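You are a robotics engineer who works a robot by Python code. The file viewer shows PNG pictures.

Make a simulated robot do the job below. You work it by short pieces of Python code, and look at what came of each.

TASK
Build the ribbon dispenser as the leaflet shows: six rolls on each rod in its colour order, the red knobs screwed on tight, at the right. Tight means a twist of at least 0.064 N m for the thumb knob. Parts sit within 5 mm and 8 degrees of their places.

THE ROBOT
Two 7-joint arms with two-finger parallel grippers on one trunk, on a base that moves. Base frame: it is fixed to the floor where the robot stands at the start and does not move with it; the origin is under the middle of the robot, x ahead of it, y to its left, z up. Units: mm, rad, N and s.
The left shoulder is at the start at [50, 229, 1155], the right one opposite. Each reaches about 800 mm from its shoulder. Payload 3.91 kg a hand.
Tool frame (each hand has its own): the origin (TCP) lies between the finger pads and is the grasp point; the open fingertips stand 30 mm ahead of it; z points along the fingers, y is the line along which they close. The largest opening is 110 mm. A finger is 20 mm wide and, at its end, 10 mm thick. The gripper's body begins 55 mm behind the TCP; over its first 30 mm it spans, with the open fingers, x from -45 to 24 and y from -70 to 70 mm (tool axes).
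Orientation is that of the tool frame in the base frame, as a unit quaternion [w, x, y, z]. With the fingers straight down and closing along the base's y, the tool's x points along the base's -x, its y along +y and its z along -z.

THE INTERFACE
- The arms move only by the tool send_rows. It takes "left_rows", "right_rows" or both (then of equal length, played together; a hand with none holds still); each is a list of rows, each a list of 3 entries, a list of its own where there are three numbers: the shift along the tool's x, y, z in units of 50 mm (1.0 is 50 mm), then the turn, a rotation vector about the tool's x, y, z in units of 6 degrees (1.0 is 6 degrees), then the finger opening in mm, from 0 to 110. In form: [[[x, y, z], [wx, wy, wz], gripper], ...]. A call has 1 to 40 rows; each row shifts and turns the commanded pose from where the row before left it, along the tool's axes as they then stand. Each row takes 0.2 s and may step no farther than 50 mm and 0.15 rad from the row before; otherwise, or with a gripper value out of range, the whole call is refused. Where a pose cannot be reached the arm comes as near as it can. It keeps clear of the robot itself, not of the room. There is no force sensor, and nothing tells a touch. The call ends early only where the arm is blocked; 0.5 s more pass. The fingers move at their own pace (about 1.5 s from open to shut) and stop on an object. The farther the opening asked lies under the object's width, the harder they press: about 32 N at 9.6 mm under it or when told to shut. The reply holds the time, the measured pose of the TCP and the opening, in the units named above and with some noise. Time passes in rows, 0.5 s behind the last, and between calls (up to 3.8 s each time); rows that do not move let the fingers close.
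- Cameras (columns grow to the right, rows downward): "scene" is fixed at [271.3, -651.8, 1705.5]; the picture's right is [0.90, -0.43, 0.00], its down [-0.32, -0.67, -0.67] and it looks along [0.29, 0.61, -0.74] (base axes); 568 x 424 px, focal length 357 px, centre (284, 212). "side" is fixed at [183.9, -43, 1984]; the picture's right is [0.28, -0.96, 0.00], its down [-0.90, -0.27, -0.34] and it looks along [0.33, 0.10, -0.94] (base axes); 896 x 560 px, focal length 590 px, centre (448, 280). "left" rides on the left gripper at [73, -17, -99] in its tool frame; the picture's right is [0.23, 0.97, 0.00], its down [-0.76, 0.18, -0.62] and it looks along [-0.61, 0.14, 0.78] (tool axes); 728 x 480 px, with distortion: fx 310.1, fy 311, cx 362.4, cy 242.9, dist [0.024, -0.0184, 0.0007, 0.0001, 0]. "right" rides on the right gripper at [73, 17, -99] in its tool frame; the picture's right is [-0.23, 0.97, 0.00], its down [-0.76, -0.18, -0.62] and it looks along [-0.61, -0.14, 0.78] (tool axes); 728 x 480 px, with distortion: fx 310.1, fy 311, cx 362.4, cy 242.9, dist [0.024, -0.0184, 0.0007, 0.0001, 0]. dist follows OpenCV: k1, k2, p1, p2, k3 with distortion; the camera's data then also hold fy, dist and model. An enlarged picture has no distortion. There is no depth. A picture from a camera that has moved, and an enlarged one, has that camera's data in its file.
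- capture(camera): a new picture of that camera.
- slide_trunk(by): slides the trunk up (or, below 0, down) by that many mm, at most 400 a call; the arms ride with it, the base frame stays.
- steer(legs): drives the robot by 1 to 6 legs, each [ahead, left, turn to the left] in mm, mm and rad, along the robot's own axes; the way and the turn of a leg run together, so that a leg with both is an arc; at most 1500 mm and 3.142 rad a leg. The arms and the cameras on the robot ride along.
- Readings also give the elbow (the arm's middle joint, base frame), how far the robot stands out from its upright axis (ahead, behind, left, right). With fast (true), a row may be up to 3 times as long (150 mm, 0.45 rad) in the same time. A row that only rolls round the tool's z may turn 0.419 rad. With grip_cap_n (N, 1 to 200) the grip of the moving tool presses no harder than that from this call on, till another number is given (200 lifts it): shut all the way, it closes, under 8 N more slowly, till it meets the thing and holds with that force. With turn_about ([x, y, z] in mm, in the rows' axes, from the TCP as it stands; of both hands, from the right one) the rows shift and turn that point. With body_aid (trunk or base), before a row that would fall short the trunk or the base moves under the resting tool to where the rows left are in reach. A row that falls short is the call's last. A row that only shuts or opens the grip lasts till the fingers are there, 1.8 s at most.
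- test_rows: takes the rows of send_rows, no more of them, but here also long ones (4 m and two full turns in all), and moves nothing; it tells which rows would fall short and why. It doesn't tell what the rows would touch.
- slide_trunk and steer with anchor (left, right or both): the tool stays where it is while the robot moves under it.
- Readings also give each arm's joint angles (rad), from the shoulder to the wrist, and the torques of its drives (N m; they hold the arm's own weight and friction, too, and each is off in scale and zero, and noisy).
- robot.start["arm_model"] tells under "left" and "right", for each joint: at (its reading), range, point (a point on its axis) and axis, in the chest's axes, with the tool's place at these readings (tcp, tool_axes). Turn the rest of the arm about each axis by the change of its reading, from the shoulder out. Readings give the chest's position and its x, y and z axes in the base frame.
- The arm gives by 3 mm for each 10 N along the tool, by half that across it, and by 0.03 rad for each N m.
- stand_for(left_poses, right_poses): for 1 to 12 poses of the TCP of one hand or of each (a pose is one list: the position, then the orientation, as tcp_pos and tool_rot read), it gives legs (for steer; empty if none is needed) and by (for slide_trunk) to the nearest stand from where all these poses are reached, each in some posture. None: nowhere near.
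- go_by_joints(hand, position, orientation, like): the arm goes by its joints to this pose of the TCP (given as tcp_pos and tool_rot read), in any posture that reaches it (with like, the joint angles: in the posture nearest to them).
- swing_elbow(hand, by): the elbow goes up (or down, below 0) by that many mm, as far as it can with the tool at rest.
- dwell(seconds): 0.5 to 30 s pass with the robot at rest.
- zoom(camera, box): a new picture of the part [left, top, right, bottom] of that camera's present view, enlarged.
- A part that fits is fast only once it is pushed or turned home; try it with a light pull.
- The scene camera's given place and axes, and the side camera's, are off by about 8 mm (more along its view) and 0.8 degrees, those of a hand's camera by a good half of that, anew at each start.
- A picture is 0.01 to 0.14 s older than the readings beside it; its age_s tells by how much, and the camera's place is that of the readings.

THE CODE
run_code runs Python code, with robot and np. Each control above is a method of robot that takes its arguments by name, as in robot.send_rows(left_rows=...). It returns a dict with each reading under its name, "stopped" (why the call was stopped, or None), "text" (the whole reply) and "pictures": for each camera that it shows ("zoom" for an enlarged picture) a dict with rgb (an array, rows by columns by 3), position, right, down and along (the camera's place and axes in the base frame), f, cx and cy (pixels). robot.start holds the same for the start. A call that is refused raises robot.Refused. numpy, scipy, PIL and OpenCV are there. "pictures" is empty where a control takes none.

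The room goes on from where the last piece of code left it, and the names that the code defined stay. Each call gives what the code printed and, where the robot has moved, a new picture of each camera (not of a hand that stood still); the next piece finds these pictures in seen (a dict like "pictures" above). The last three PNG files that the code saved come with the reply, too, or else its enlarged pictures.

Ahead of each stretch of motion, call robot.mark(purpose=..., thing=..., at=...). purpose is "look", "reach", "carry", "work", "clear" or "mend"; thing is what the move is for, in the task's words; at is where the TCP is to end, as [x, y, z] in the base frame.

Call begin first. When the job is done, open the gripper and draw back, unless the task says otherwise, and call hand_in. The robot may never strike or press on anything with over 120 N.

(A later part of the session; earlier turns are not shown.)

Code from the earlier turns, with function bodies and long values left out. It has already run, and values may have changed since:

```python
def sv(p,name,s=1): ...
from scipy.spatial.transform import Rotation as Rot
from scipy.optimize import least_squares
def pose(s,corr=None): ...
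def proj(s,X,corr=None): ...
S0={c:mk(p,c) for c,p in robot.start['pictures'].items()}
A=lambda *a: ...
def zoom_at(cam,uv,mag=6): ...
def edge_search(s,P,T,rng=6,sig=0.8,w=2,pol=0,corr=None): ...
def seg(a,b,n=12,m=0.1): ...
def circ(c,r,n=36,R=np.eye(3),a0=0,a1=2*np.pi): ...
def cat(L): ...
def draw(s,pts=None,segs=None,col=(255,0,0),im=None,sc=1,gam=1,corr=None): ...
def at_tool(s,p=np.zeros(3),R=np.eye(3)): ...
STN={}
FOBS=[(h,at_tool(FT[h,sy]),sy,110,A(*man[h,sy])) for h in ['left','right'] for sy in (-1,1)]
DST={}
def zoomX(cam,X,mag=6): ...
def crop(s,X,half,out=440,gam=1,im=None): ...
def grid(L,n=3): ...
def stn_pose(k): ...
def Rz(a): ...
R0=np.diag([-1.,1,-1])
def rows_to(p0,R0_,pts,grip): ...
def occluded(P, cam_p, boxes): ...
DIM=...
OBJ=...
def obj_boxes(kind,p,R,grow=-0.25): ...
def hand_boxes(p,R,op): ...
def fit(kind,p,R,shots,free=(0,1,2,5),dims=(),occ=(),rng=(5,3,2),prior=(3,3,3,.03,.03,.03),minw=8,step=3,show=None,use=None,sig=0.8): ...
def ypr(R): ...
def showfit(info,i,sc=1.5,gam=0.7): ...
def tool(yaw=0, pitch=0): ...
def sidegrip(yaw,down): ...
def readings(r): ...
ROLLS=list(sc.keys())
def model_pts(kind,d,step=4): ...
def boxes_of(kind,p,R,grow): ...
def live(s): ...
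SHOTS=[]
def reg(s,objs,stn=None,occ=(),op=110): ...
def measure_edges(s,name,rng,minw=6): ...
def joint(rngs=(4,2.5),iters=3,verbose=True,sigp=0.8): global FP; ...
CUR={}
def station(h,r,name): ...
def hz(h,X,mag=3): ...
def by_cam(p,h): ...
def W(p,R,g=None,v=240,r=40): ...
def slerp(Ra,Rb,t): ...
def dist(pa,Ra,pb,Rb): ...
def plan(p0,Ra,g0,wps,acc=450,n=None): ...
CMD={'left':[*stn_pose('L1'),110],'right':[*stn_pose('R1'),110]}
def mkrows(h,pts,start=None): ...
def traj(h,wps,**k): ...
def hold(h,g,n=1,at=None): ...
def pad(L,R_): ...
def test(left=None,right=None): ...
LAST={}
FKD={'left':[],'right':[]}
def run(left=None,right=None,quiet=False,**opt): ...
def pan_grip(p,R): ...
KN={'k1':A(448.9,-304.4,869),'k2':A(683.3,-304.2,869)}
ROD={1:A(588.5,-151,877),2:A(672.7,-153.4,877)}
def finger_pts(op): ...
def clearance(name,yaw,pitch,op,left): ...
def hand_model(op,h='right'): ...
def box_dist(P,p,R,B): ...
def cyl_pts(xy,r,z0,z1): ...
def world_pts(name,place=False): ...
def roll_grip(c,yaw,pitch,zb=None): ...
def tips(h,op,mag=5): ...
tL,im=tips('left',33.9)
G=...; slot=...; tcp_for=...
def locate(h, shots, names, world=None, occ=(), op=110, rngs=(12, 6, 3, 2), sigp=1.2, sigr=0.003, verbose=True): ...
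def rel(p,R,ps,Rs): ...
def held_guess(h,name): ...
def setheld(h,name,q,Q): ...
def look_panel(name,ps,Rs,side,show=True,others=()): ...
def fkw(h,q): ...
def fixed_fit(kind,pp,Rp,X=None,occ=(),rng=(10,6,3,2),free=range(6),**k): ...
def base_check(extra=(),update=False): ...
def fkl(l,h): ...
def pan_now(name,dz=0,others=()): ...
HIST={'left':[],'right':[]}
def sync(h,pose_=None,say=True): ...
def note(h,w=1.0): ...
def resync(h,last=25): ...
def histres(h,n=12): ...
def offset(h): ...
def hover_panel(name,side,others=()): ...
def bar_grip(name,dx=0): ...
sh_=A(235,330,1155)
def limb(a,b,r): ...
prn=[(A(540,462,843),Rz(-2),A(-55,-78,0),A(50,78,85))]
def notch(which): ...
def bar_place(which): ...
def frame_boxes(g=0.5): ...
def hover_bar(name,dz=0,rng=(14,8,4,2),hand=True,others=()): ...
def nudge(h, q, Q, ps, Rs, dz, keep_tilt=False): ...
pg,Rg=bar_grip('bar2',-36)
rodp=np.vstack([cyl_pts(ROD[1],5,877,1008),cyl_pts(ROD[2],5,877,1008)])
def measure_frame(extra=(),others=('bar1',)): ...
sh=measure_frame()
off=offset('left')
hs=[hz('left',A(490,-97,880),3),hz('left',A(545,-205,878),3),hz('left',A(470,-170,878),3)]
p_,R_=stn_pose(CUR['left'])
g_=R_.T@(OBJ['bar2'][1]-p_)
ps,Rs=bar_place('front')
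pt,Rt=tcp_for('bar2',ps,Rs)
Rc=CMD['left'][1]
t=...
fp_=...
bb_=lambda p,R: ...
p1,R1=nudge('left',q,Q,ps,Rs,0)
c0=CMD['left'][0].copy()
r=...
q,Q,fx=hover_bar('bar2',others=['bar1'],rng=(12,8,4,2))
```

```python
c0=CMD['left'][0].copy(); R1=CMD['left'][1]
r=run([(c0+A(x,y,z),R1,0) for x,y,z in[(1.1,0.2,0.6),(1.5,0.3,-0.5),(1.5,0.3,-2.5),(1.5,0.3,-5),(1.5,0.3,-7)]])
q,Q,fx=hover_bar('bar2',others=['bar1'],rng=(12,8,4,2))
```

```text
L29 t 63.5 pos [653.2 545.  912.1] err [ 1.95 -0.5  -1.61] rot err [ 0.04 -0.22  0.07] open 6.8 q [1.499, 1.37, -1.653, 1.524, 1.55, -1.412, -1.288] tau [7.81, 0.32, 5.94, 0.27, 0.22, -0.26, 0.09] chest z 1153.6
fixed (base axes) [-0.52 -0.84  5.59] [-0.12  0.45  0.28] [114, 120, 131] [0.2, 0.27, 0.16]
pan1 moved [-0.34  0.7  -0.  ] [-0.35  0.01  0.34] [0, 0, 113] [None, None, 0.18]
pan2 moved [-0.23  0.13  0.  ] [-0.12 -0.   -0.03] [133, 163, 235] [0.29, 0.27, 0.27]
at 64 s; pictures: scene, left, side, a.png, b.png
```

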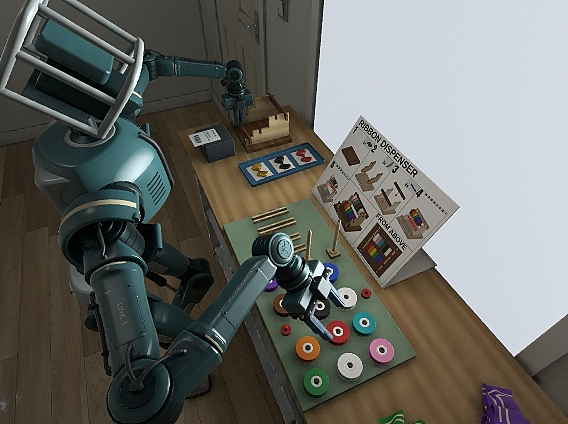

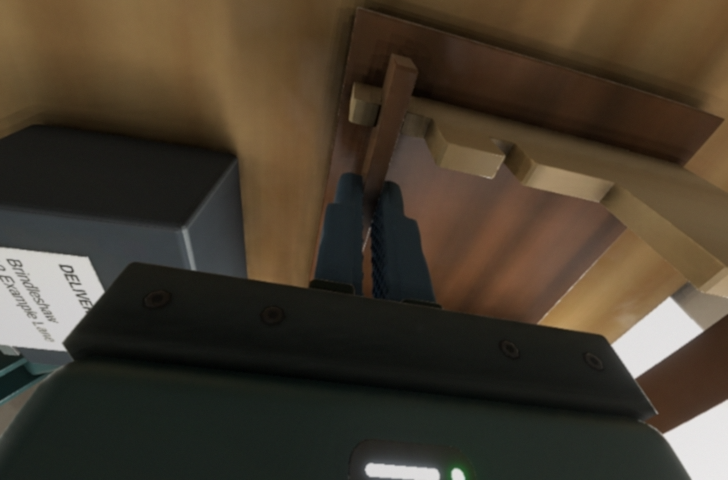

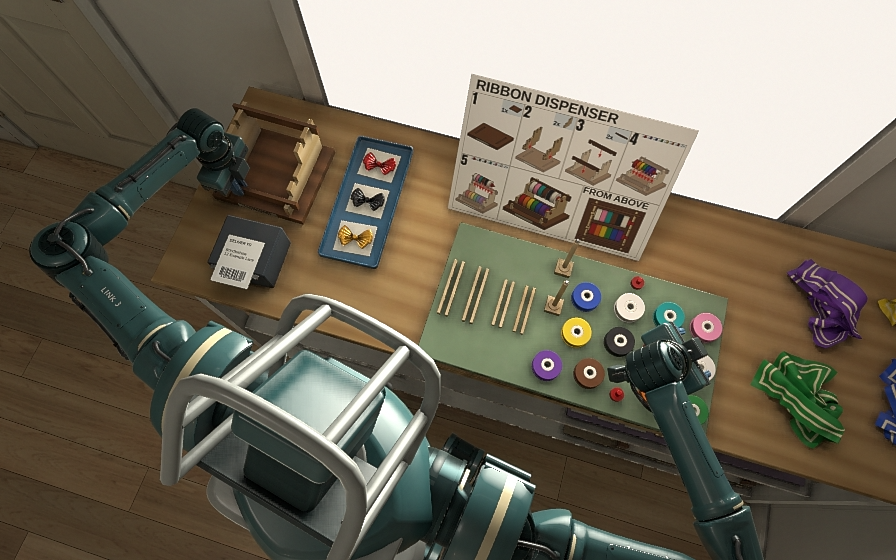

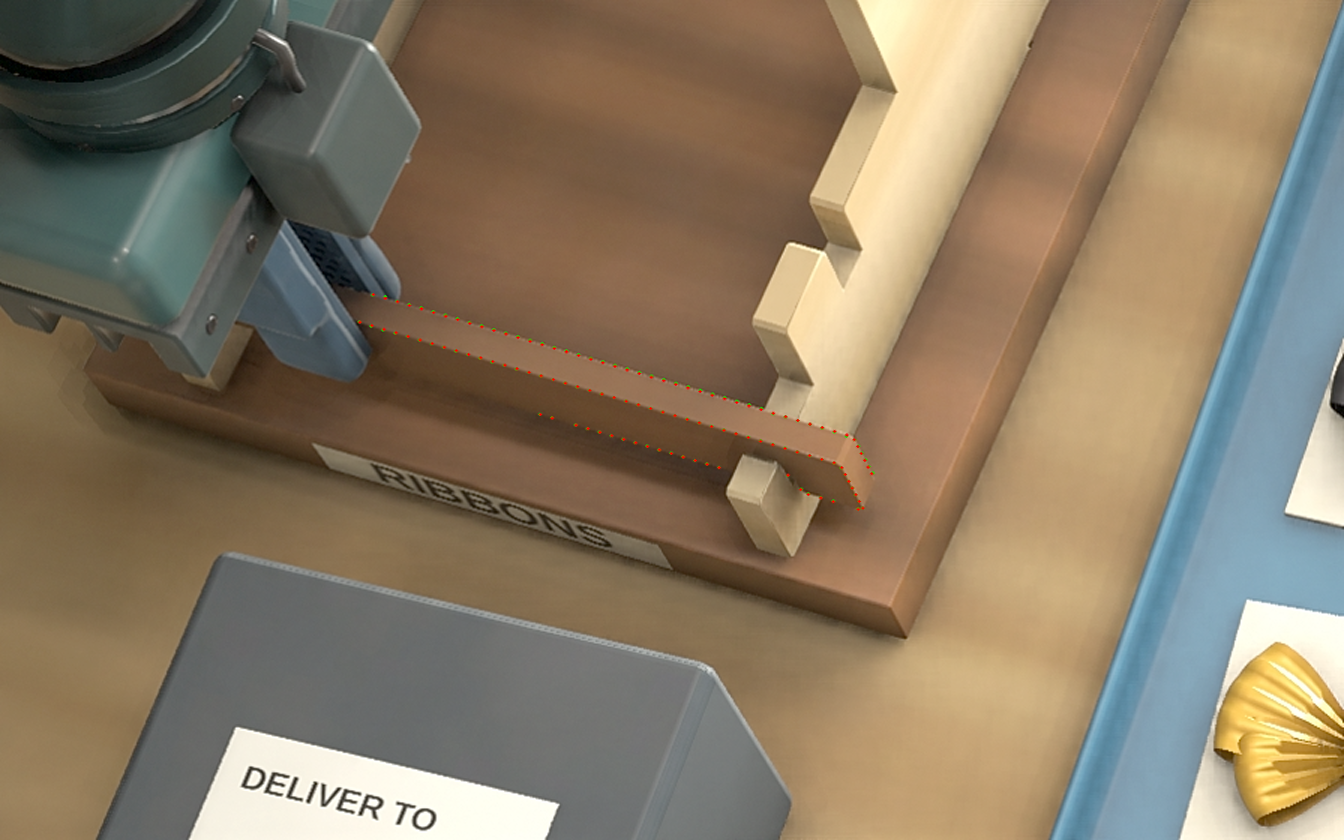

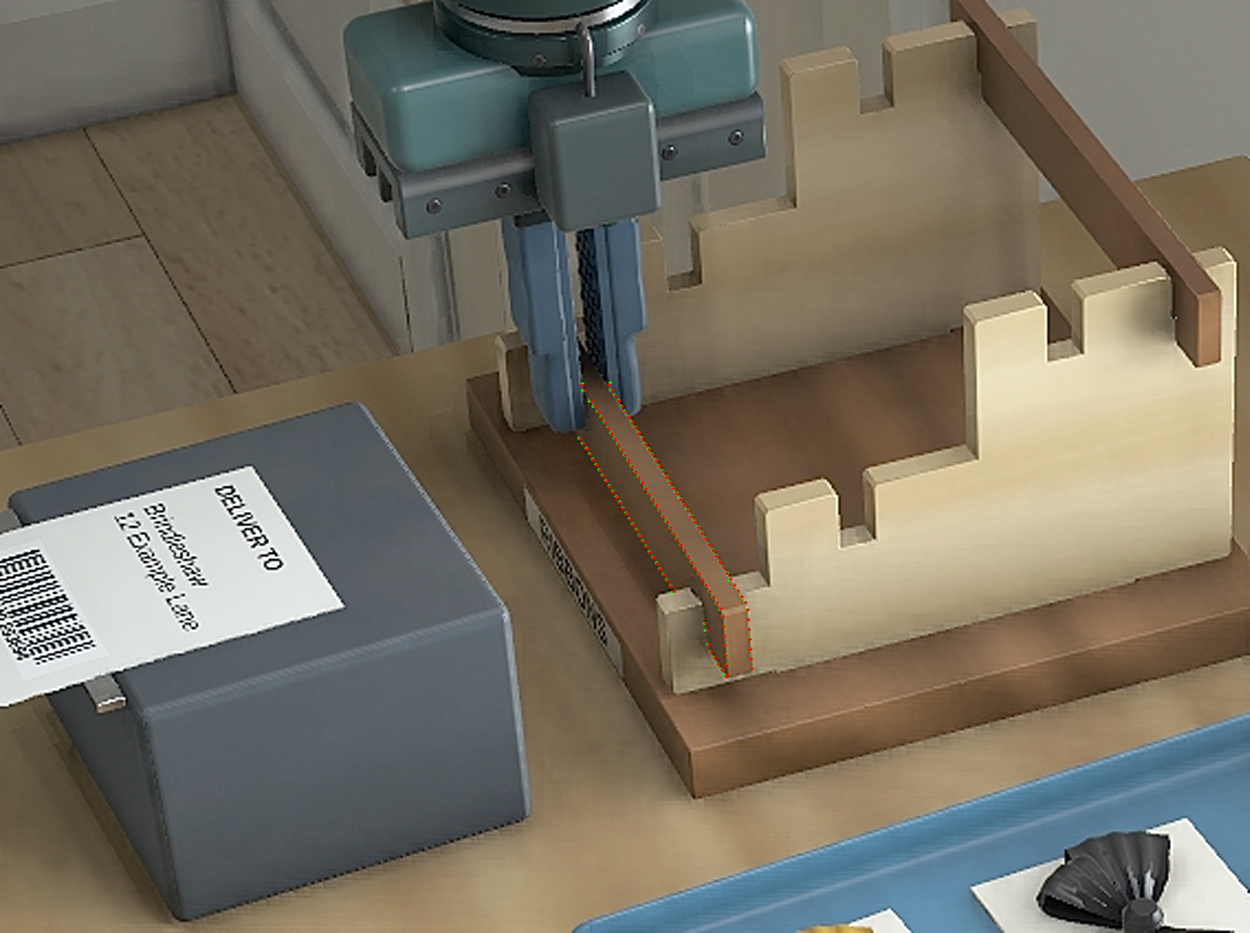

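```python
c0=CMD['left'][0].copy()
robot.mark(purpose='work',thing='cross bar',at=(c0-A(0,0,5.6)).round(1).tolist())
r=run([(c0+A(0.2,0.5,-z),R1,0) for z in(2,5,8,10,11)])
hb=hand_boxes(*CMD['left'][:2],8); fx=[zoomX('side',ps+A(0,-50,10)),zoomX('side',ps+A(0,50,10)),zoomX('scene',ps+A(0,0,10))]
q,Q,_,inf=fit('bar',ps+A(-0.3,-0.5,0),Rs,fx,free=range(6),occ=hb+frame_boxes(0.2),rng=(8,5,3,2),prior=(1,1,1,.01,.01,.01)); print(q-ps,ypr(Rs.T@Q),inf['n'],inf['mad'])
sv(showfit(inf,0),'a.png'); sv(hz('left',notch('front')[0],3),'b.png',1.5)
```

```text
L30 t 64.6 pos [652.5 545.6 907.8] err [ 1.05 -0.4   5.09] rot err [-0.61 -0.37  0.07] open 6.8 q [1.485, 1.368, -1.653, 1.511, 1.562, -1.393, -1.299] tau [4.17, 0.26, 3.42, 0.57, 0.12, 0.13, 0.01] chest z 1156.4
[-0.12 -0.68  0.61] [-0.05 -0.06  0.36] [114, 120, 120] [0.29, 0.29, 0.19]
at 65 s; pictures: scene, left, side, a.png, b.png
```

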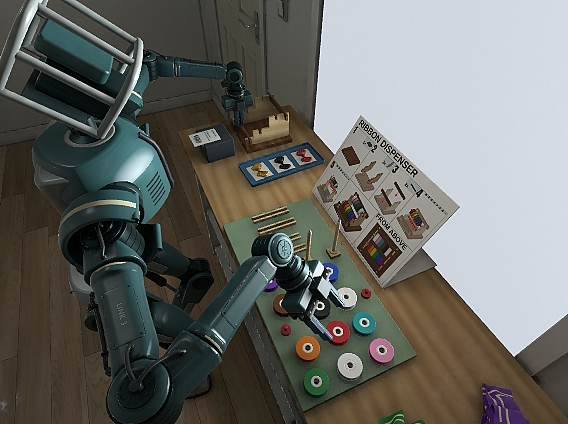

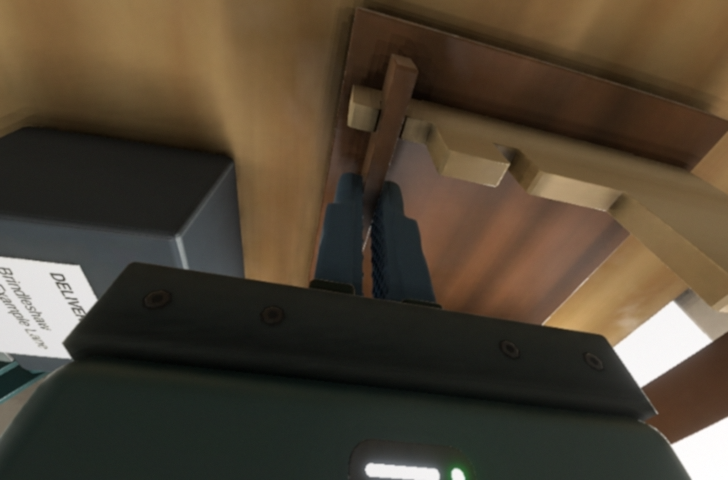

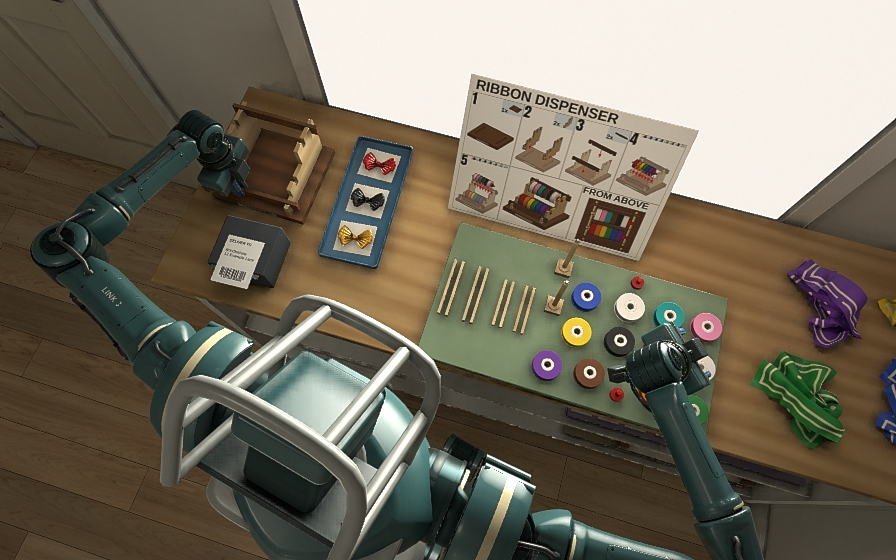

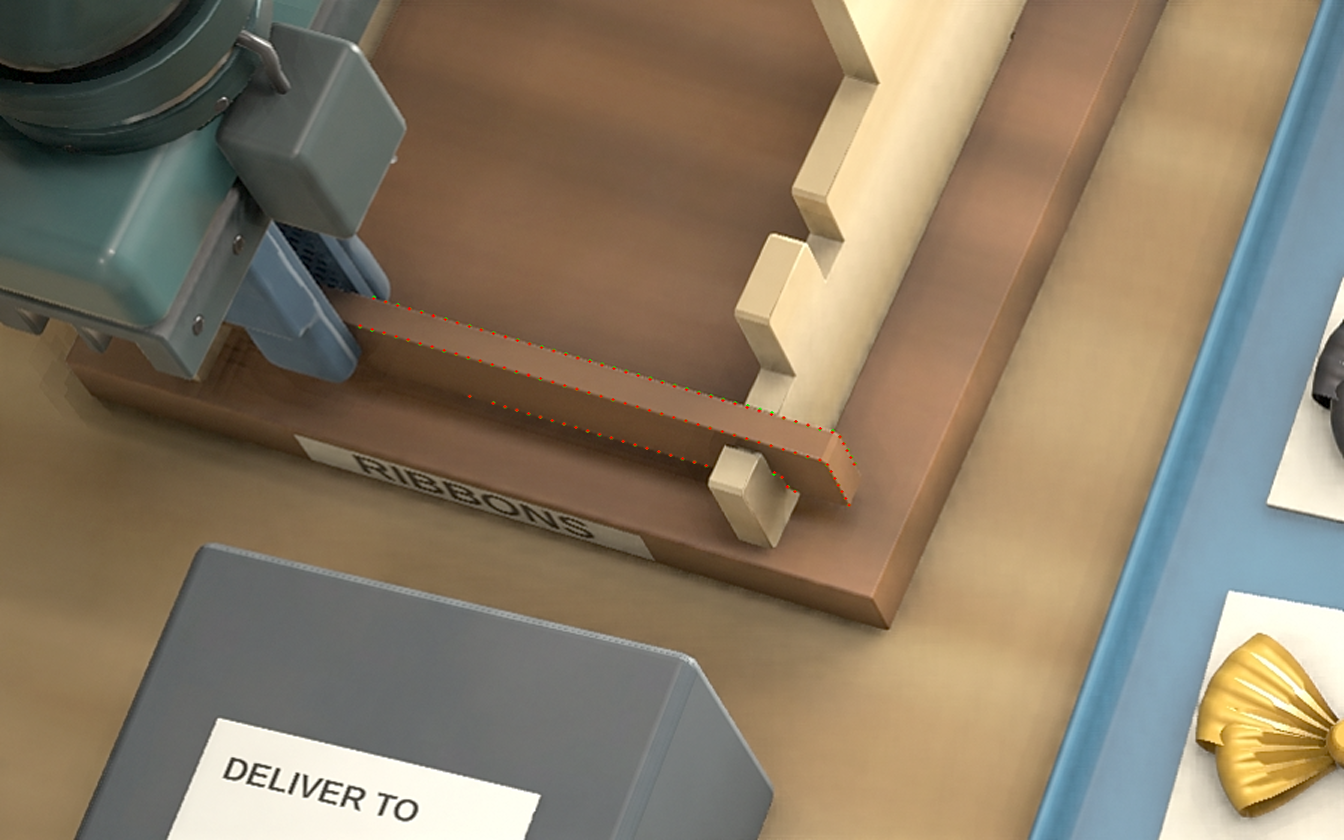

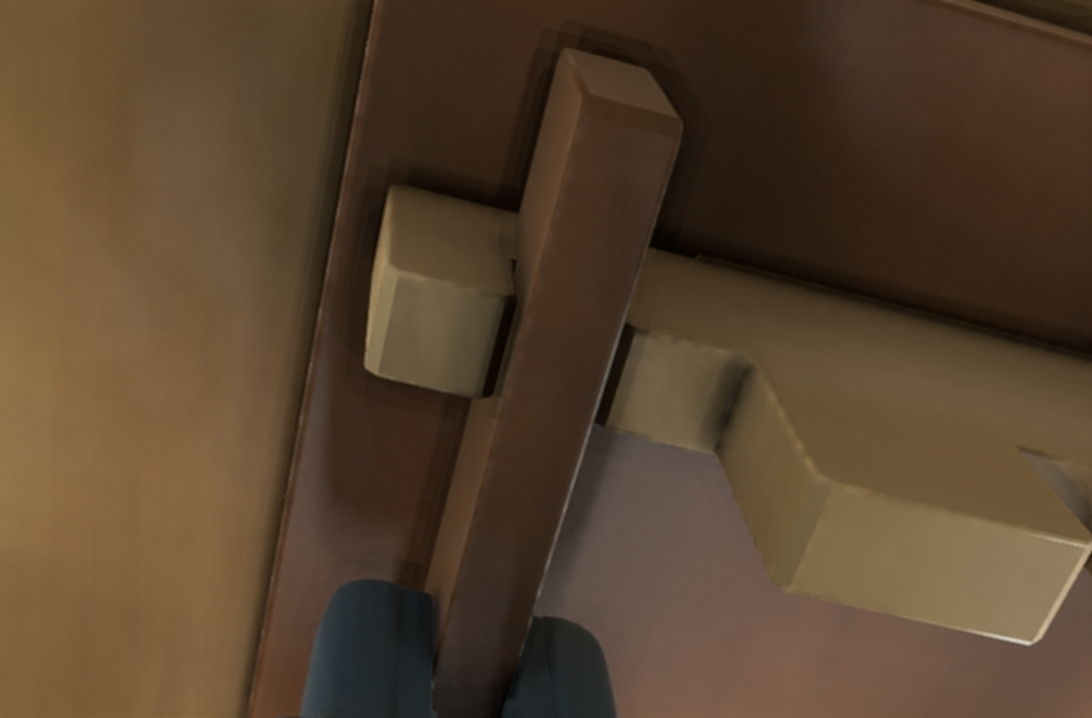

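```python
OBJ['bar2']=('bar',q,Q)
Rc=CMD['left'][1]; c0=CMD['left'][0]+A(0,0,4.5)
def stack_grip(k,yaw,down,zc=None,past=11):
    R=sidegrip(yaw,down); c=A(ROD[k][0],ROD[k][1],937.0 if zc is None else zc)
    return c-R[:,2]*(30-past),R
def to_wait(pw,Rw,yaw):
    y0=ypr(Rc@R0)[0]
    return [W(c0+A(0,0,60),Rc,r=25),W(c0+A(-15,-30,135),tool(y0+25),r=60,g=72),W(A(600,380,1090),tool(0),r=80),W(A(570,260,1090),tool(75,-15),r=80),W(pw,Rw)]
def long_rows(wps,start): return rows_to(start[0],start[1],[(w['p'],w['R']) for w in wps],50)
for yaw in(-50,-65,-80,-90):
  for down in(15,25):
    for k in (1,2):
        pgs,Rgs=stack_grip(k,yaw,down); pw=pgs-Rz(yaw)@A(230,0,0)+A(0,0,110)
        wps=to_wait(pw,Rgs,yaw)+[W(pgs-Rgs[:,2]*70,Rgs),W(pgs,Rgs),W(pgs+A(0,0,50),Rgs)]
        print(yaw,down,k,robot.test_rows(left_rows=long_rows(wps,CMD['left']))['text'][:230])
```

```text
-50 15 1 left hand would fall short: row 5, 6, 7, 8 (row 5: joint 3, 7 at its end (1 is at the shoulder); short by 146.0 mm and 0.768 rad; another posture of the arm reaches the last pose; with body_aid the robot looks for a place from whi
-50 15 2 left hand would fall short: row 5, 6, 7, 8 (row 5: joint 3, 7 at its end (1 is at the shoulder); short by 117.0 mm and 0.698 rad; another posture of the arm reaches the last pose; with body_aid the robot looks for a place from whi
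-50 25 1 left hand would fall short: row 5, 6, 7, 8 (row 5: joint 3, 7 at its end (1 is at the shoulder); short by 141.0 mm and 0.663 rad; another posture of the arm reaches the last pose; with body_aid the robot looks for a place from whi
-50 25 2 left hand would fall short: row 5, 6, 7, 8 (row 5: joint 3, 7 at its end (1 is at the shoulder); short by 112.0 mm and 0.611 rad; another posture of the arm reaches the last pose; with body_aid the robot looks for a place from whi
-65 15 1 left hand would fall short: row 5, 6, 7, 8 (row 5: joint 7 at its end (1 is at the shoulder); short by 90.0 mm and 0.541 rad; another posture of the arm reaches the last pose; with body_aid the robot looks for a place from which t
-65 15 2 every row is in reach
-65 25 1 left hand would fall short: row 5, 6, 7 (row 5: joint 3, 7 at its end (1 is at the shoulder); short by 74.0 mm and 0.384 rad; another posture of the arm reaches the last pose; with body_aid the robot looks for a place from which t
-65 25 2 left hand would fall short: row 5, 6 (row 5: joint 3, 7 at its end (1 is at the shoulder); short by 45.0 mm and 0.262 rad; another posture of the arm reaches the last pose; with body_aid the robot looks for a place from which the 
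-80 15 1 every row is in reach
-80 15 2 every row is in reach
-80 25 1 every row is in reach
-80 25 2 every row is in reach
-90 15 1 every row is in reach
-90 15 2 every row is in reach
-90 25 1 every row is in reach
-90 25 2 every row is in reach
at 65 s; pictures: scene, side
```

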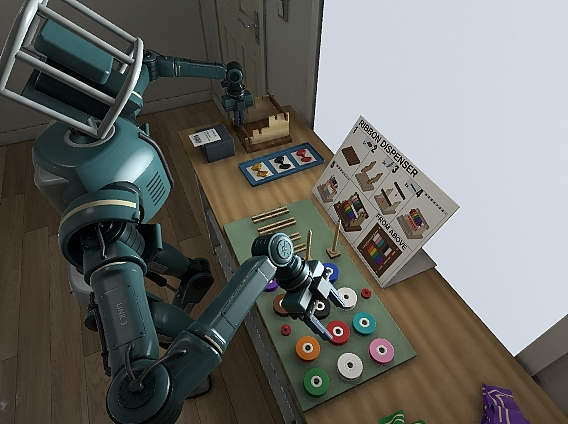

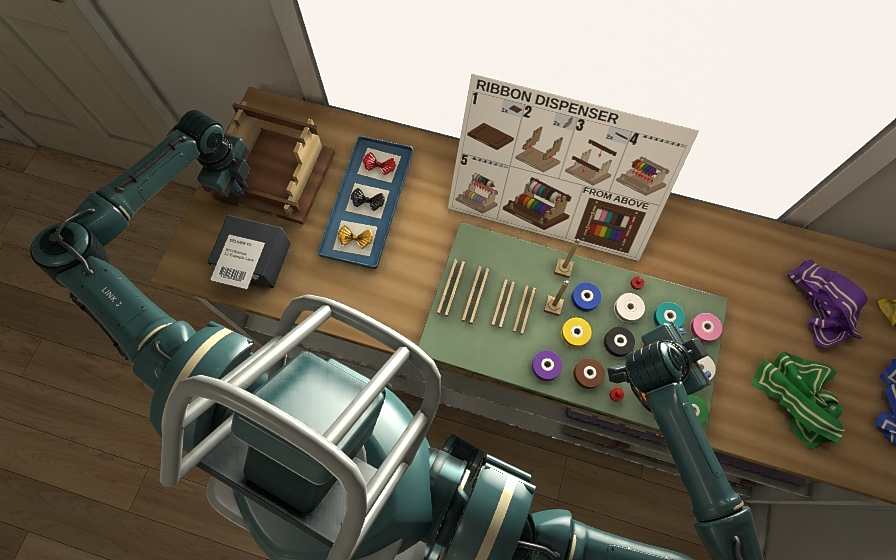

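```python
robot.mark(purpose='clear',thing='cross bar',at=(c0+A(0,0,60)).round(1).tolist())
r=run([(c0-A(0,0,2),Rc,0),(c0,Rc,0),(c0,Rc,24),(c0,Rc,24)],quiet=True)
WAITL=(A(592,150,1070),sidegrip(-90,15))
tl=traj('left',to_wait(*WAITL,-90))
# right hand: its command is known from two stops
HIST['right']=[[FKD['right'][0][3][0].copy(),FKD['right'][0][3][1].copy(),'R2',1.0]]; resync('right')
def pre_roll(name,yaw,pitch,back=32):
    c=KN[name] if name in KN else OBJ[name][1]; p,R=roll_grip(c,yaw,pitch); return p,R,p+A(0,0,back)
pg,Rg,pp=pre_roll('red',-48,40,30)
trr=traj('right',[W(pp+A(-8,8,45),Rg,68,r=40),W(pp,Rg,v=150)])
n=len(tl); trr=hold('right',70,n-len(trr))+trr
print(n,test(tl,trr))
robot.mark(purpose='reach',thing='red roll',at=pg.round(1).tolist())
r=run(tl,trr)
```

```text
32 every row is in reach
L32 t 72.6 pos [ 593.8  150.8 1067.7] err [ 1.8  0.8 -2.3] rot err [-0.36 -0.09  0.28] open 72.2 q [1.269, 1.143, -1.356, 2.019, 2.543, -0.6, 1.958] tau [9.93, 2.03, 6.71, 1.15, 0.42, 0.35, 0.07] chest z 1157.9
R32 t 72.6 pos [ 547.1 -356.4  918.8] err [-0.32 -0.97 -2.31] rot err [ 0.02  0.03 -0.  ] open 68.0 q [1.497, 1.281, -1.819, 2.073, -2.47, 1.325, -1.445] tau [8.29, 0.12, 4.95, 0.46, -0.72, 0.05, -0.02] chest z 1157.9
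at 73 s; pictures: scene, right, left, side
```

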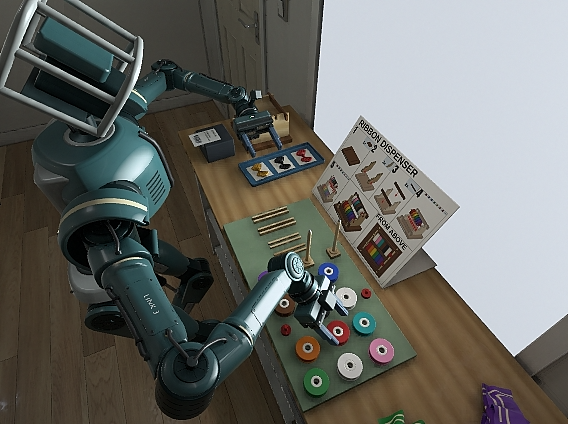

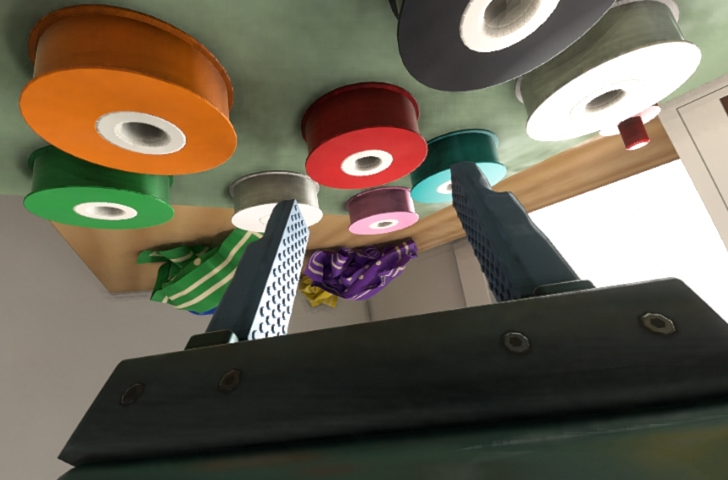

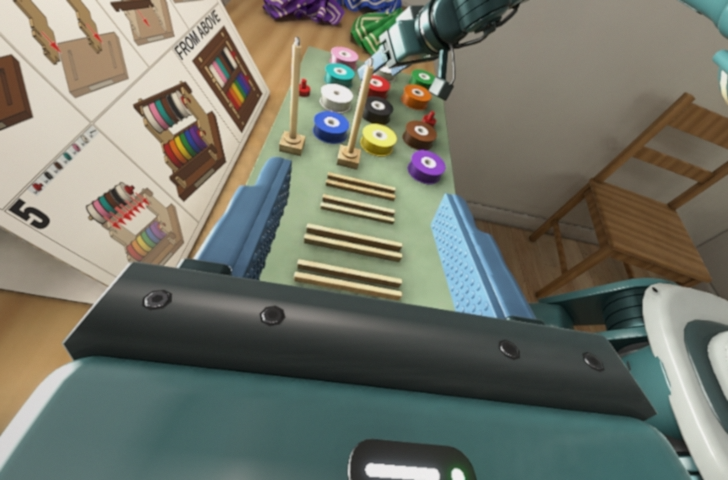

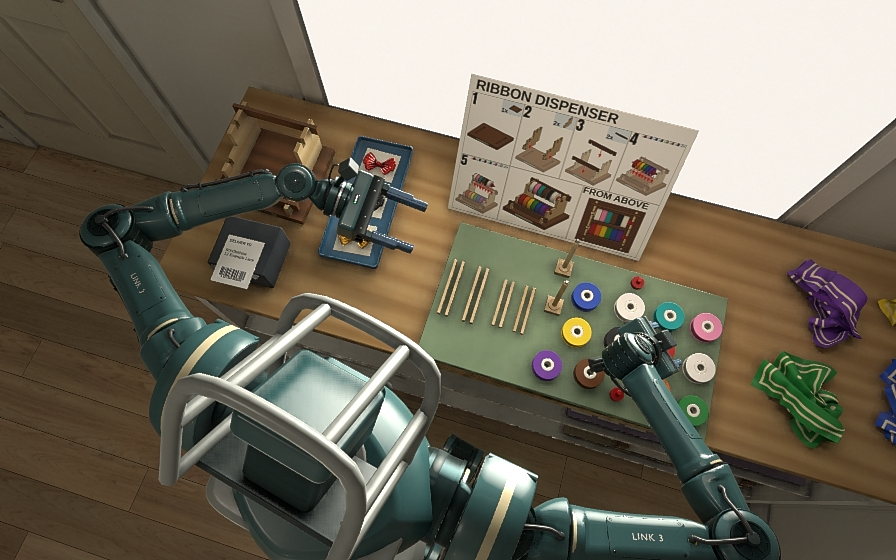

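```python
def E(y,p,r_): return Rot.from_euler('ZYX',[y,p,r_],degrees=True).as_matrix()
OBJ['base_0']=('base',A(726.22,504.89,859.55),E(-1.85,0,0)); OBJ['pan1_0']=('panel',A(569.51,56.47,876.0),E(-1.67,0,0.06)); OBJ['pan2_0']=('panel',A(568.12,4.73,875.96),E(-1.63,0,0.05))
OBJ['bar1_0']=('bar',A(566.37,-52.93,859.9),E(-1.63,0,0.31)); OBJ['bar2_0']=('bar',A(565.15,-97.14,859.9),E(-1.65,0,-0.69))
for s in SHOTS: s['objs']=[o+'_0' if o in('base','pan1','pan2','bar1','bar2') else o for o in s['objs']]
hsR=[hz('right',OBJ[k][1],3) for k in('red','orange','black','white1')]
B=locate('right',hsR,ROLLS,op=68,rngs=(20,12,6,3,2)); note('right')
hsL=[hz('left',A(560,-200,878),4),hz('left',A(540,-380,878),5)]
B=locate('left',hsL,ROLLS,op=72,occ=hand_boxes(*stn_pose(CUR['right']),68),rngs=(20,12,6,3,2)); note('left')
for s in hsR: reg(s,ROLLS,s['stn'],op=68)
for s in hsL: reg(s,ROLLS,s['stn'],occ=hand_boxes(*stn_pose(CUR['right']),68),op=72)
FOBS+= [('left',tL[0],-1,33.9,A([379.5,153],[346,328])),('left',tL[1],1,33.9,A([393.5,157],[333.5,322]))][:0]
old={k:OBJ[k][1].copy() for k in('base_0','red','purple')}
B=joint((3,2.5),sigp=1.2); print({k:OBJ[k][1]-v for k,v in old.items()})
```

```text
R32 d [0.21 1.58 0.84] [-0.05  0.03 -0.1 ] n 404 mad 0.26 tcp [ 547.31 -354.82  919.64]
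L32 d [-1.32 -1.98  0.62] [ 0.05  0.06 -0.24] n 940 mad 0.30 tcp [ 592.48  148.82 1068.32]
scene [ 0.01 -1.2  13.54] [ 0.57  0.46 -0.24] +- [0.87 0.77 0.76] [0.03 0.04 0.04]
side [ 6.97 -3.44 -6.59] [0.36 0.06 0.54] +- [0.91 1.09 0.89] [0.05 0.04 0.05]
left [-2.04 -0.08 -3.46] [-0.46 -0.03 -0.02] +- [0.19 0.29 0.69] [0.06 0.06 0.05]
right [-5.23 -0.91  5.83] [ 0.84 -0.11  0.21] +- [0.21 0.28 0.65] [0.06 0.07 0.05]
L0 [-0.   -0.93 -0.07] [-0.05 -0.02  0.02] mad 0.27
L1 [ 0.12 -0.91 -0.81] [-0.02  0.   -0.01] mad 0.24
L2 [-0.96 -1.44  0.71] [-0.08  0.02  0.02] mad 0.31
L32 [-0.97 -1.3   0.37] [ 0.03  0.01 -0.16] mad 0.28
R0 [ 1.52  0.76 -0.7 ] [-0.12 -0.09  0.02] mad 0.25
R1 [-0.02 -0.04 -0.12] [0.12 0.06 0.07] mad 0.26
R2 [-0.25  1.9   0.21] [ 0.06 -0.01  0.05] mad 0.26
R32 [0.39 2.02 0.39] [-0.02  0.03 -0.06] mad 0.24
scene mad 0.19
side mad 0.25
base_0 [726.26 504.66 858.89] [-1.82  0.    0.  ] [0.79 0.7  0.77]
pink [ 625.66 -448.25  878.85] [0. 0. 0.] [0.63 0.54 0.67]
purple [ 466.39 -164.49  878.87] [0. 0. 0.] [0.51 0.47 0.66]
red [ 557.86 -366.41  878.86] [0. 0. 0.] [0.58 0.51 0.66]
fp [ 9.63  0.75 29.97] {'base': [188.25, 209.2, 17.18, 116.57, 9.86, 147.44], 'roll': [27.8, 11.85], 'bar': [188.84, 23.62, 7.55], 'panel': [178.28, 101.2, 8.73, 29.49, 55.37]}
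{'base_0': array([ 0.04, -0.23, -0.66]), 'red': array([ 0.65, -0.11, -0.83]), 'purple': array([ 0.54, -0.16, -0.81])}
at 73 s; pictures: 376_zoom.png, 377_zoom.png, 378_zoom.png
```

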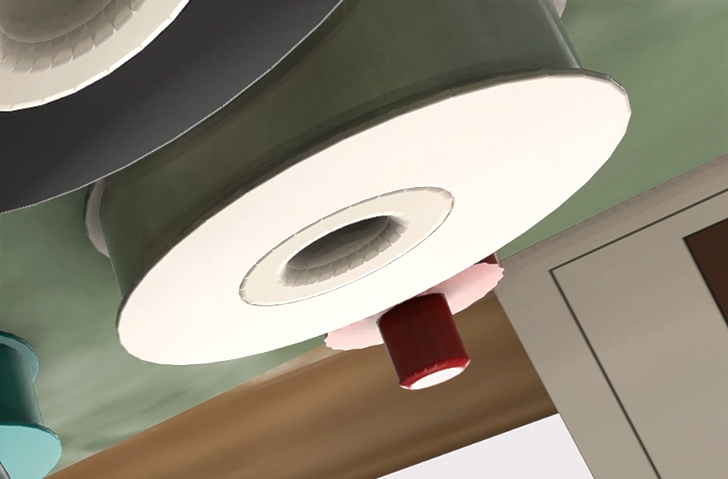

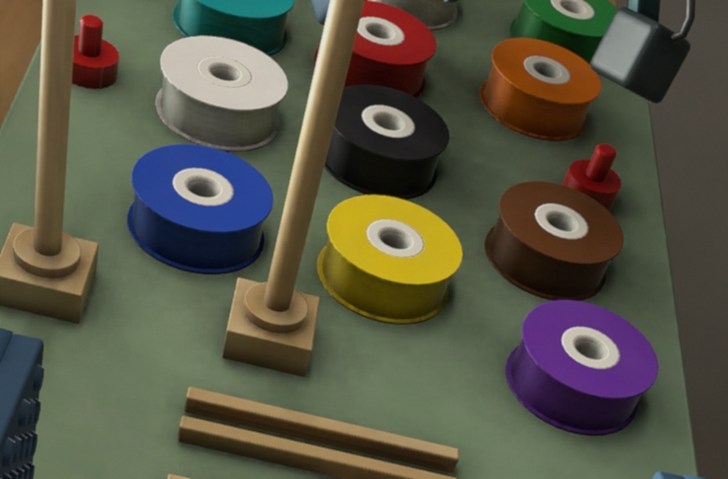

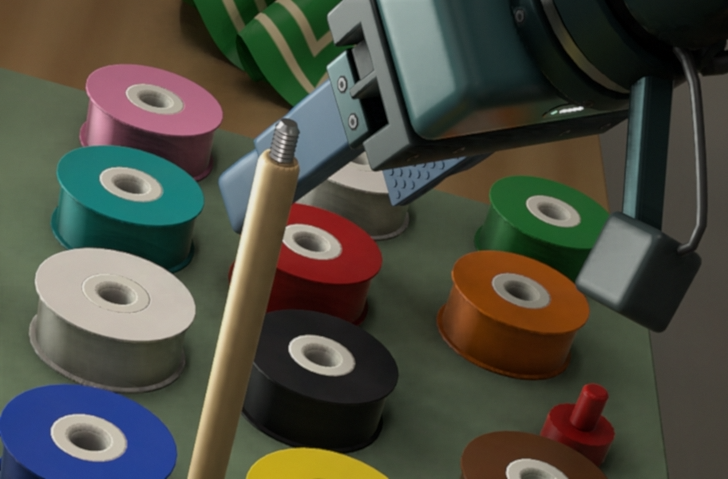

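```python
DIM['rod']=dict(r=4.85,L=122.4,rc=11.8,hc=4.3,rs=3.1,hs=7.8)
DIM['knob']=dict(r=12.8,H=9.3,rp=4.8,hp=14.0)
DIM['roll']['H']=19.7
def prims(kind,d):
    # ('c',z,r,mode): mode 't' top face rim, 'b' lower rim (near half); ('s',z0,z1,r,n) silhouette
    if kind=='roll': return [('c',0,d['r'],'t',48),('c',0,d['hub'],'t',24),('c',-d['H'],d['r'],'b',48)],[(-d['H']+1,-0.3,d['r']-1.8)]
    if kind=='rod': return [('c',0,d['rc'],'t',24),('c',-d['hc'],d['rc'],'b',24),('s',3,d['L']-2,d['r'],30),('s',d['L']+1.5,d['L']+d['hs']-2.5,d['rs'],4),('c',d['L']+d['hs'],1.8,'t',10),('c',d['L']-0.4,d['r']-0.15,'t',14)],[(0,d['L']-1,d['r']-0.3),(d['L'],d['L']+d['hs']-2,d['rs']-0.1)]
    if kind=='knob': return [('c',0,d['r'],'t',36),('c',-d['H'],d['r'],'b',36),('s',-d['H']+1,-1,d['r'],5),('s',2,d['hp']-2,d['rp'],6),('c',d['hp']-0.5,d['rp']-0.3,'t',16)],[(-d['H']+0.3,-0.3,d['r']-0.5),(0,d['hp']-1,d['rp']-0.2)]
def cyl_occ(P,pc,p,R,cyls):
    o=(P-p)@R; dd=(pc-p)@R-o; out=np.zeros(len(P),bool)
    for z0,z1,rad in cyls:
        a=(dd[:,:2]**2).sum(1); b=(o[:,:2]*dd[:,:2]).sum(1); c=(o[:,:2]**2).sum(1)-rad*rad; D=b*b-a*c; sq=np.sqrt(np.maximum(D,0))
        t0,t1=(-b-sq)/a,(-b+sq)/a; u0,u1=(z0-o[:,2])/dd[:,2],(z1-o[:,2])/dd[:,2]
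        out|=(D>0)&(np.minimum(np.minimum(t1,np.maximum(u0,u1)),1)>np.maximum(np.maximum(t0,np.minimum(u0,u1)),0))
    return out
def rev_pts(kind,d,p,R,pc):
    L=[]; V=[]; c=(pc-p)@R
    for e in prims(kind,d)[0]:
        if e[0]=='c':
            P,T_=circ((0,0,e[1]),e[2],e[4]); near=((c-P)[:,:2]*P[:,:2]).sum(1)>0
            V.append(np.ones(len(P),bool) if (e[3]=='t')==(c[2]>e[1]) else near); L.append((P,T_))
        else:
            D=np.linalg.norm(c[:2]); u=c[:2]/D; k=e[3]/D
            for sg in(-1,1):
                w=e[3]*(k*u+sg*np.sqrt(1-k*k)*A(-u[1],u[0])); L.append(seg((*w,e[1]),(*w,e[2]),e[4],0)); V.append(np.ones(e[4],bool))
    P,T_=cat(L); return P@R.T+p,T_@R.T,np.concatenate(V)
def fit_rev(kind,p,R,shots,free=(0,1,2),dims=(),occ=(),cocc=(),rng=(8,4,2),prior=(3,3,3,.02,.02,.02),minw=8,use=None):
    d0=dict(DIM[kind]); free=list(free); x=np.zeros(len(free)+len(dims)); PC=[pose(s)[1] for s in shots]
    def un(x):
        v=np.zeros(6); v[free]=x[:len(free)]; d=dict(d0)
        for i,k in enumerate(dims): d[k]=float(d0[k]+x[len(free)+i])
        return p+v[:3],Rot.from_rotvec(v[3:]).as_matrix()@R,d,v
    for r in rng:
        q,Q,d,_=un(x); ms=[]
        for s,pc in zip(shots,PC):
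            P,T_,vis=rev_pts(kind,d,q,Q,pc); oc=[b for b in occ if not (np.all((pc-b[0])@b[1]>b[2]-3) and np.all((pc-b[0])@b[1]<b[3]+3))]
            vis&=~cyl_occ(P,pc,q,Q,prims(kind,d)[1])&~occluded(P,pc,oc)
            for cp,cR,cy in cocc: vis&=~cyl_occ(P,pc,cp,cR,cy)
            if use is not None: vis&=use(s,(P-q)@Q)
            pxmm=s['f']/abs((q-pc)@pose(s)[0][:,2]); rr=int(round(r*max(1,pxmm/3.5)**0.7))
            u,n,w=edge_search(s,P,T_,rr); k=vis&(w>minw); ms.append((s,k,u[k],n[k],pc,max(1,pxmm/3.5)**0.7))
        def res(x):
            q,Q,d,v=un(x); return [((proj(s,rev_pts(kind,d,q,Q,pc)[0][k])-u)*n).sum(1)/w for s,k,u,n,pc,w in ms]
        c=max(0.6,r/4)
        def f(x):
            e=np.concatenate(res(x)); return np.r_[np.sign(e)*c*np.sqrt(np.log1p((e/c)**2)),un(x)[3]/np.array(prior),x[len(free):]/1.0]
        x=least_squares(f,x,x_scale='jac').x
    q,Q,d,v=un(x); e=res(x)
    return q,Q,d,dict(n=[len(a) for a in e],mad=[round(float(np.median(np.abs(a))),2) if len(a) else None for a in e],ms=ms,P=[rev_pts(kind,d,q,Q,pc)[0] for pc in PC],c=q)
def showrev(inf,i,X=None,half=None,out=480,gam=0.7):
    s,k,u,n,pc,_=inf['ms'][i]; X=inf['c'] if X is None else X
    half=(half or 45)*s['f']/abs((X-pc)@pose(s)[0][:,2]); c=crop(s,X,half,out,gam); kk=out/(2*half)
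    im=draw(c,pts=(u-(proj(s,X)-half))*kk,col=(0,255,0)) if len(u) else c['rgb']
    return draw(c,pts=inf['P'][i][k],im=im) if len(u) else im
def tilt(R): return np.degrees(R[:2,2])
I3=np.eye(3); RODR={}
hbR=hand_boxes(*stn_pose(CUR['right']),68)
for k in(1,2):
    X=A(*ROD[k][:2],945); sh=[zoomX('side',X),zoomX('scene',X),live(hz('left',X+A(0,0,40),6)),live(hz('left',X-A(0,0,40),6))]
    q,Q,d,inf=fit_rev('rod',A(*ROD[k][:2],877),I3,sh,free=range(5),dims=list(DIM['rod']),rng=(6,3,2)); print(k,q,tilt(Q),{a:round(b,2) for a,b in d.items()},inf['n'],inf['mad'],'tip',q+Q@A(0,0,d['L']+d['hs']))
    ROD[k]=q; RODR[k]=Q
    if k==1: DIM['rod']=d; sv(grid([showrev(inf,i,q+A(0,0,z),h_) for i,z,h_ in[(0,65,75),(1,65,75),(2,122,16),(3,5,30),(0,122,16),(1,122,16)]]),'a.png'); sv(crop(sh[2],q+A(0,0,125),50,700),'b.png')
for k in KN:
    sh=[zoomX('side',KN[k]),zoomX('scene',KN[k]),live(hz('left',KN[k],6))]
    q,Q,d,inf=fit_rev('knob',KN[k],I3,sh,dims=list(DIM['knob']),rng=(6,3,2),occ=hbR,cocc=[(ROD[j],I3,[(0,131,5.5)]) for j in(1,2)]); print(k,q,{a:round(b,2) for a,b in d.items()},inf['n'],inf['mad']); KN[k]=q
DIM['knob']=d
for k in('purple','green'):
    X=OBJ[k][1]; q,Q,d,inf=fit_rev('roll',X,I3,[zoomX('side',X),zoomX('scene',X),live(hz('left',X,6))],dims=['r','H','hub'],rng=(4,2)); print(k,q-X,d,inf['n'],inf['mad'])
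```

```text
1 [ 589.16 -151.38  876.67] [-0.05 -0.05] {'r': 4.94, 'L': 123.47, 'rc': 11.65, 'hc': 4.18, 'rs': 2.92, 'hs': 7.2} [117, 110, 57, 73] [0.21, 0.14, 0.26, 0.19] tip [ 589.05 -151.49 1007.33]
2 [ 673.73 -153.79  876.62] [-0.04 -0.04] {'r': 4.91, 'L': 123.45, 'rc': 11.7, 'hc': 4.11, 'rs': 2.89, 'hs': 7.26} [120, 115, 55, 71] [0.23, 0.28, 0.17, 0.14] tip [ 673.63 -153.89 1007.33]
k1 [ 449.85 -304.89  868.84] {'r': 12.71, 'H': 9.78, 'rp': 4.97, 'hp': 13.9} [34, 83, 72] [0.29, 0.17, 0.26]
k2 [ 684.04 -304.58  868.86] {'r': 12.72, 'H': 9.75, 'rp': 4.88, 'hp': 13.9} [90, 84, 64] [0.22, 0.12, 0.16]
purple [0.01 0.12 0.09] {'r': 27.83012755318075, 'hub': 11.772822311663909, 'H': 19.8485134085563} [93, 28, 94] [0.19, 0.48, 0.21]
green [-0.01 -0.   -0.02] {'r': 27.811876464878015, 'hub': 11.814092608386927, 'H': 19.648411471565986} [68, 94, 75] [0.18, 0.18, 0.26]
at 73 s; pictures: a.png, b.png
```

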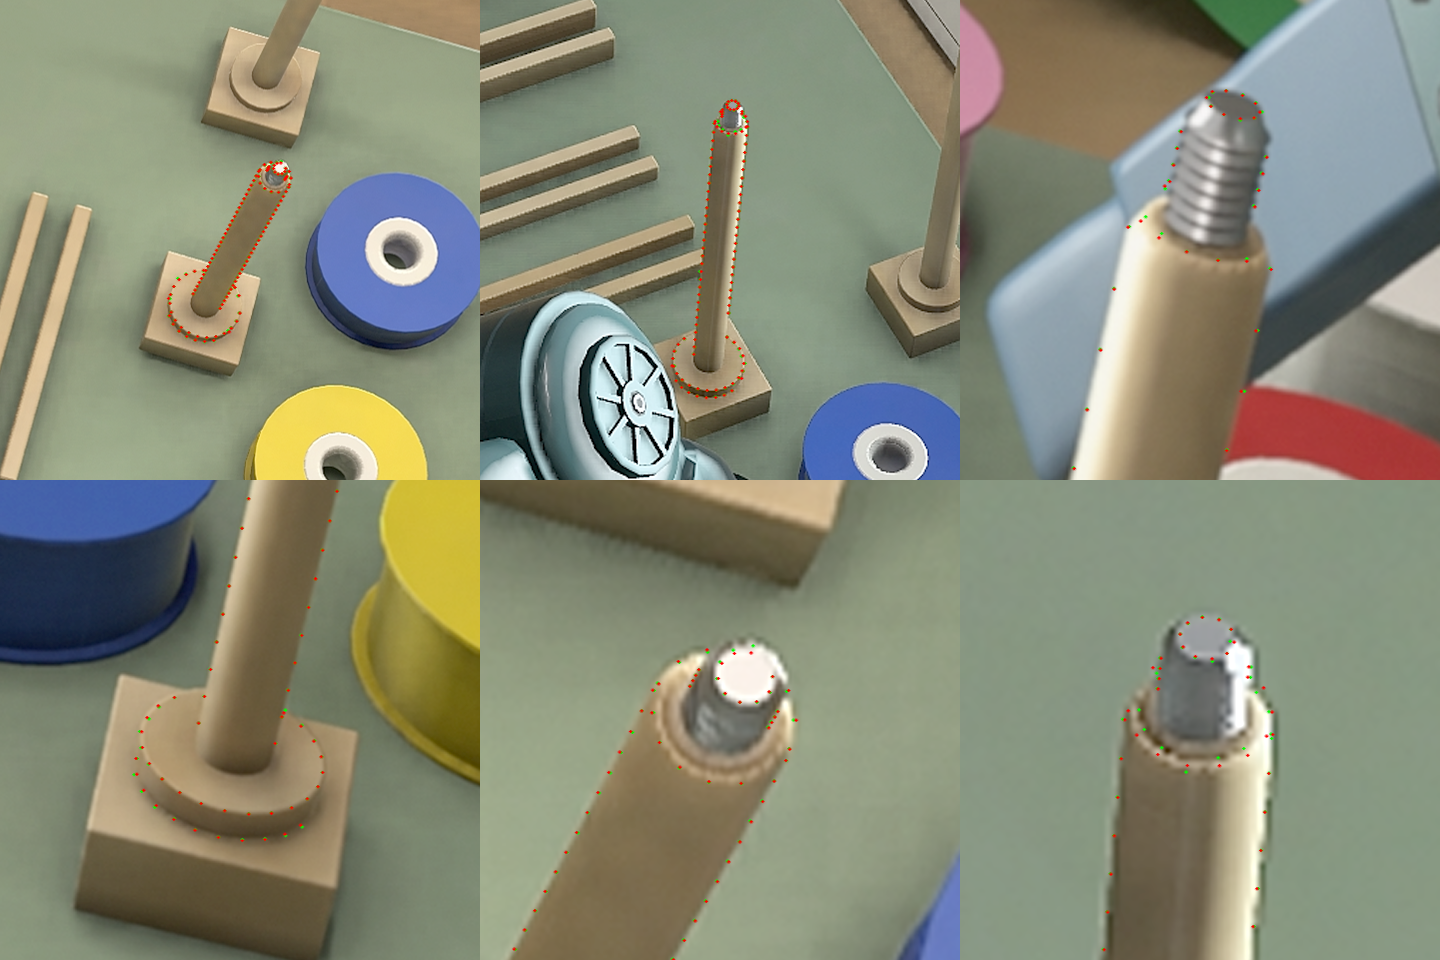

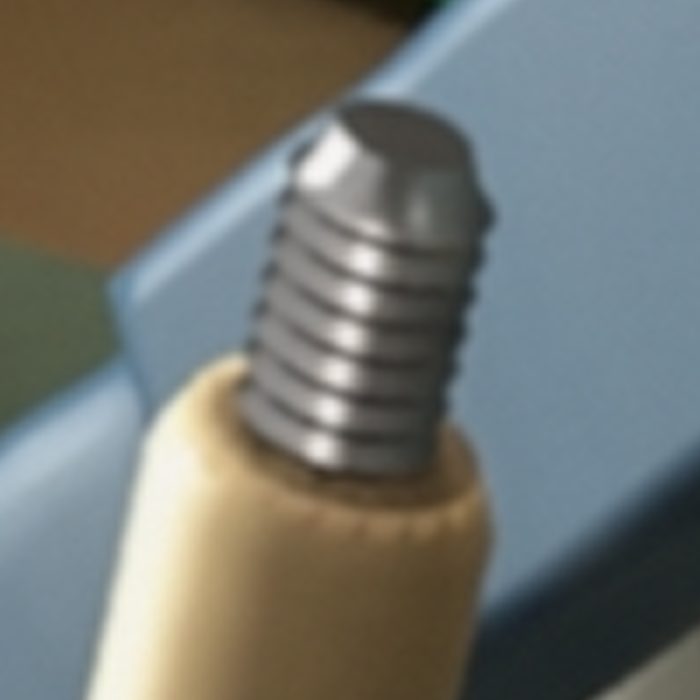

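```python
MATZ=859.05; DIM['roll']['H']=19.8
TIP={k:ROD[k]+A(0,0,130.7) for k in(1,2)}
REST=list(ROLLS)
def grab(name,yaw,pitch,op=68,cap=None):
    c=KN[name] if name in KN else OBJ[name][1]; pg,Rg=roll_grip(c,yaw,pitch); off=offset('right'); print('offset',off)
    t=traj('right',[W(pg-off,Rg,v=110)]); t+=hold('right',0,at=t[-1]); r=run(right=t,**({'grip_cap_n':cap} if cap else {}))
    DST[CUR['right']]=np.r_[pg-STN[CUR['right']][0],0,0,0]
    return r
def inhand(name,guess=None,op=55.6,free=range(5),rng=(10,6,3,2)):
    # pose of the held roll in the tool frame, from the hand's own camera
    g,Q=guess; s=[at_tool(zoom_at('right',proj(at_tool(S0['right']),g+Q@A(0,0,-8)),m)) for m in(2.6,5)]
    B=hand_boxes(np.zeros(3),I3,op)
    q,Q2,_,inf=fit_rev('roll',g,Q,s,free=free,occ=B[:1]+B[2:],rng=rng,prior=(3,3,3,.03,.03,.03)) if False else fit_rev('roll',g,Q,s,free=range(6),occ=B[:1]+B[2:],rng=rng,prior=(3,3,3,.03,.03,.03))
    print('in hand',name,q,'d',q-g,'axis dev',np.degrees(Q.T@Q2[:,2])[:2],inf['n'],inf['mad']); G[name]=(q,Q2); return inf
r=grab('red',-48,40)
pg,Rg=roll_grip(OBJ['red'][1],-48,40)
inf=inhand('red',(Rg.T@(OBJ['red'][1]-pg),Rg.T)); sv(grid([showrev(inf,0,half=36,out=640),showrev(inf,1,half=20,out=640)],2),'a.png')
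```

```text
offset [ 0.07  1.06 -1.92]
R33 t 74.7 pos [ 549.1 -354.8  889. ] err [ 1.09  1.8  -3.18] rot err [-0.13 -0.03 -0.02] open 49.8 q [1.531, 1.248, -1.939, 2.044, -2.513, 1.272, -1.374] tau [8.74, -0.33, 5.09, 0.78, -0.61, 0.15, 0.0] chest z 1155.0
in hand red [-2.21 -0.08 16.  ] d [ 1.66 -0.08 -2.13] axis dev [-0.37 -0.43] [41, 44] [0.55, 0.5]
at 75 s; pictures: scene, right, side, a.png
```

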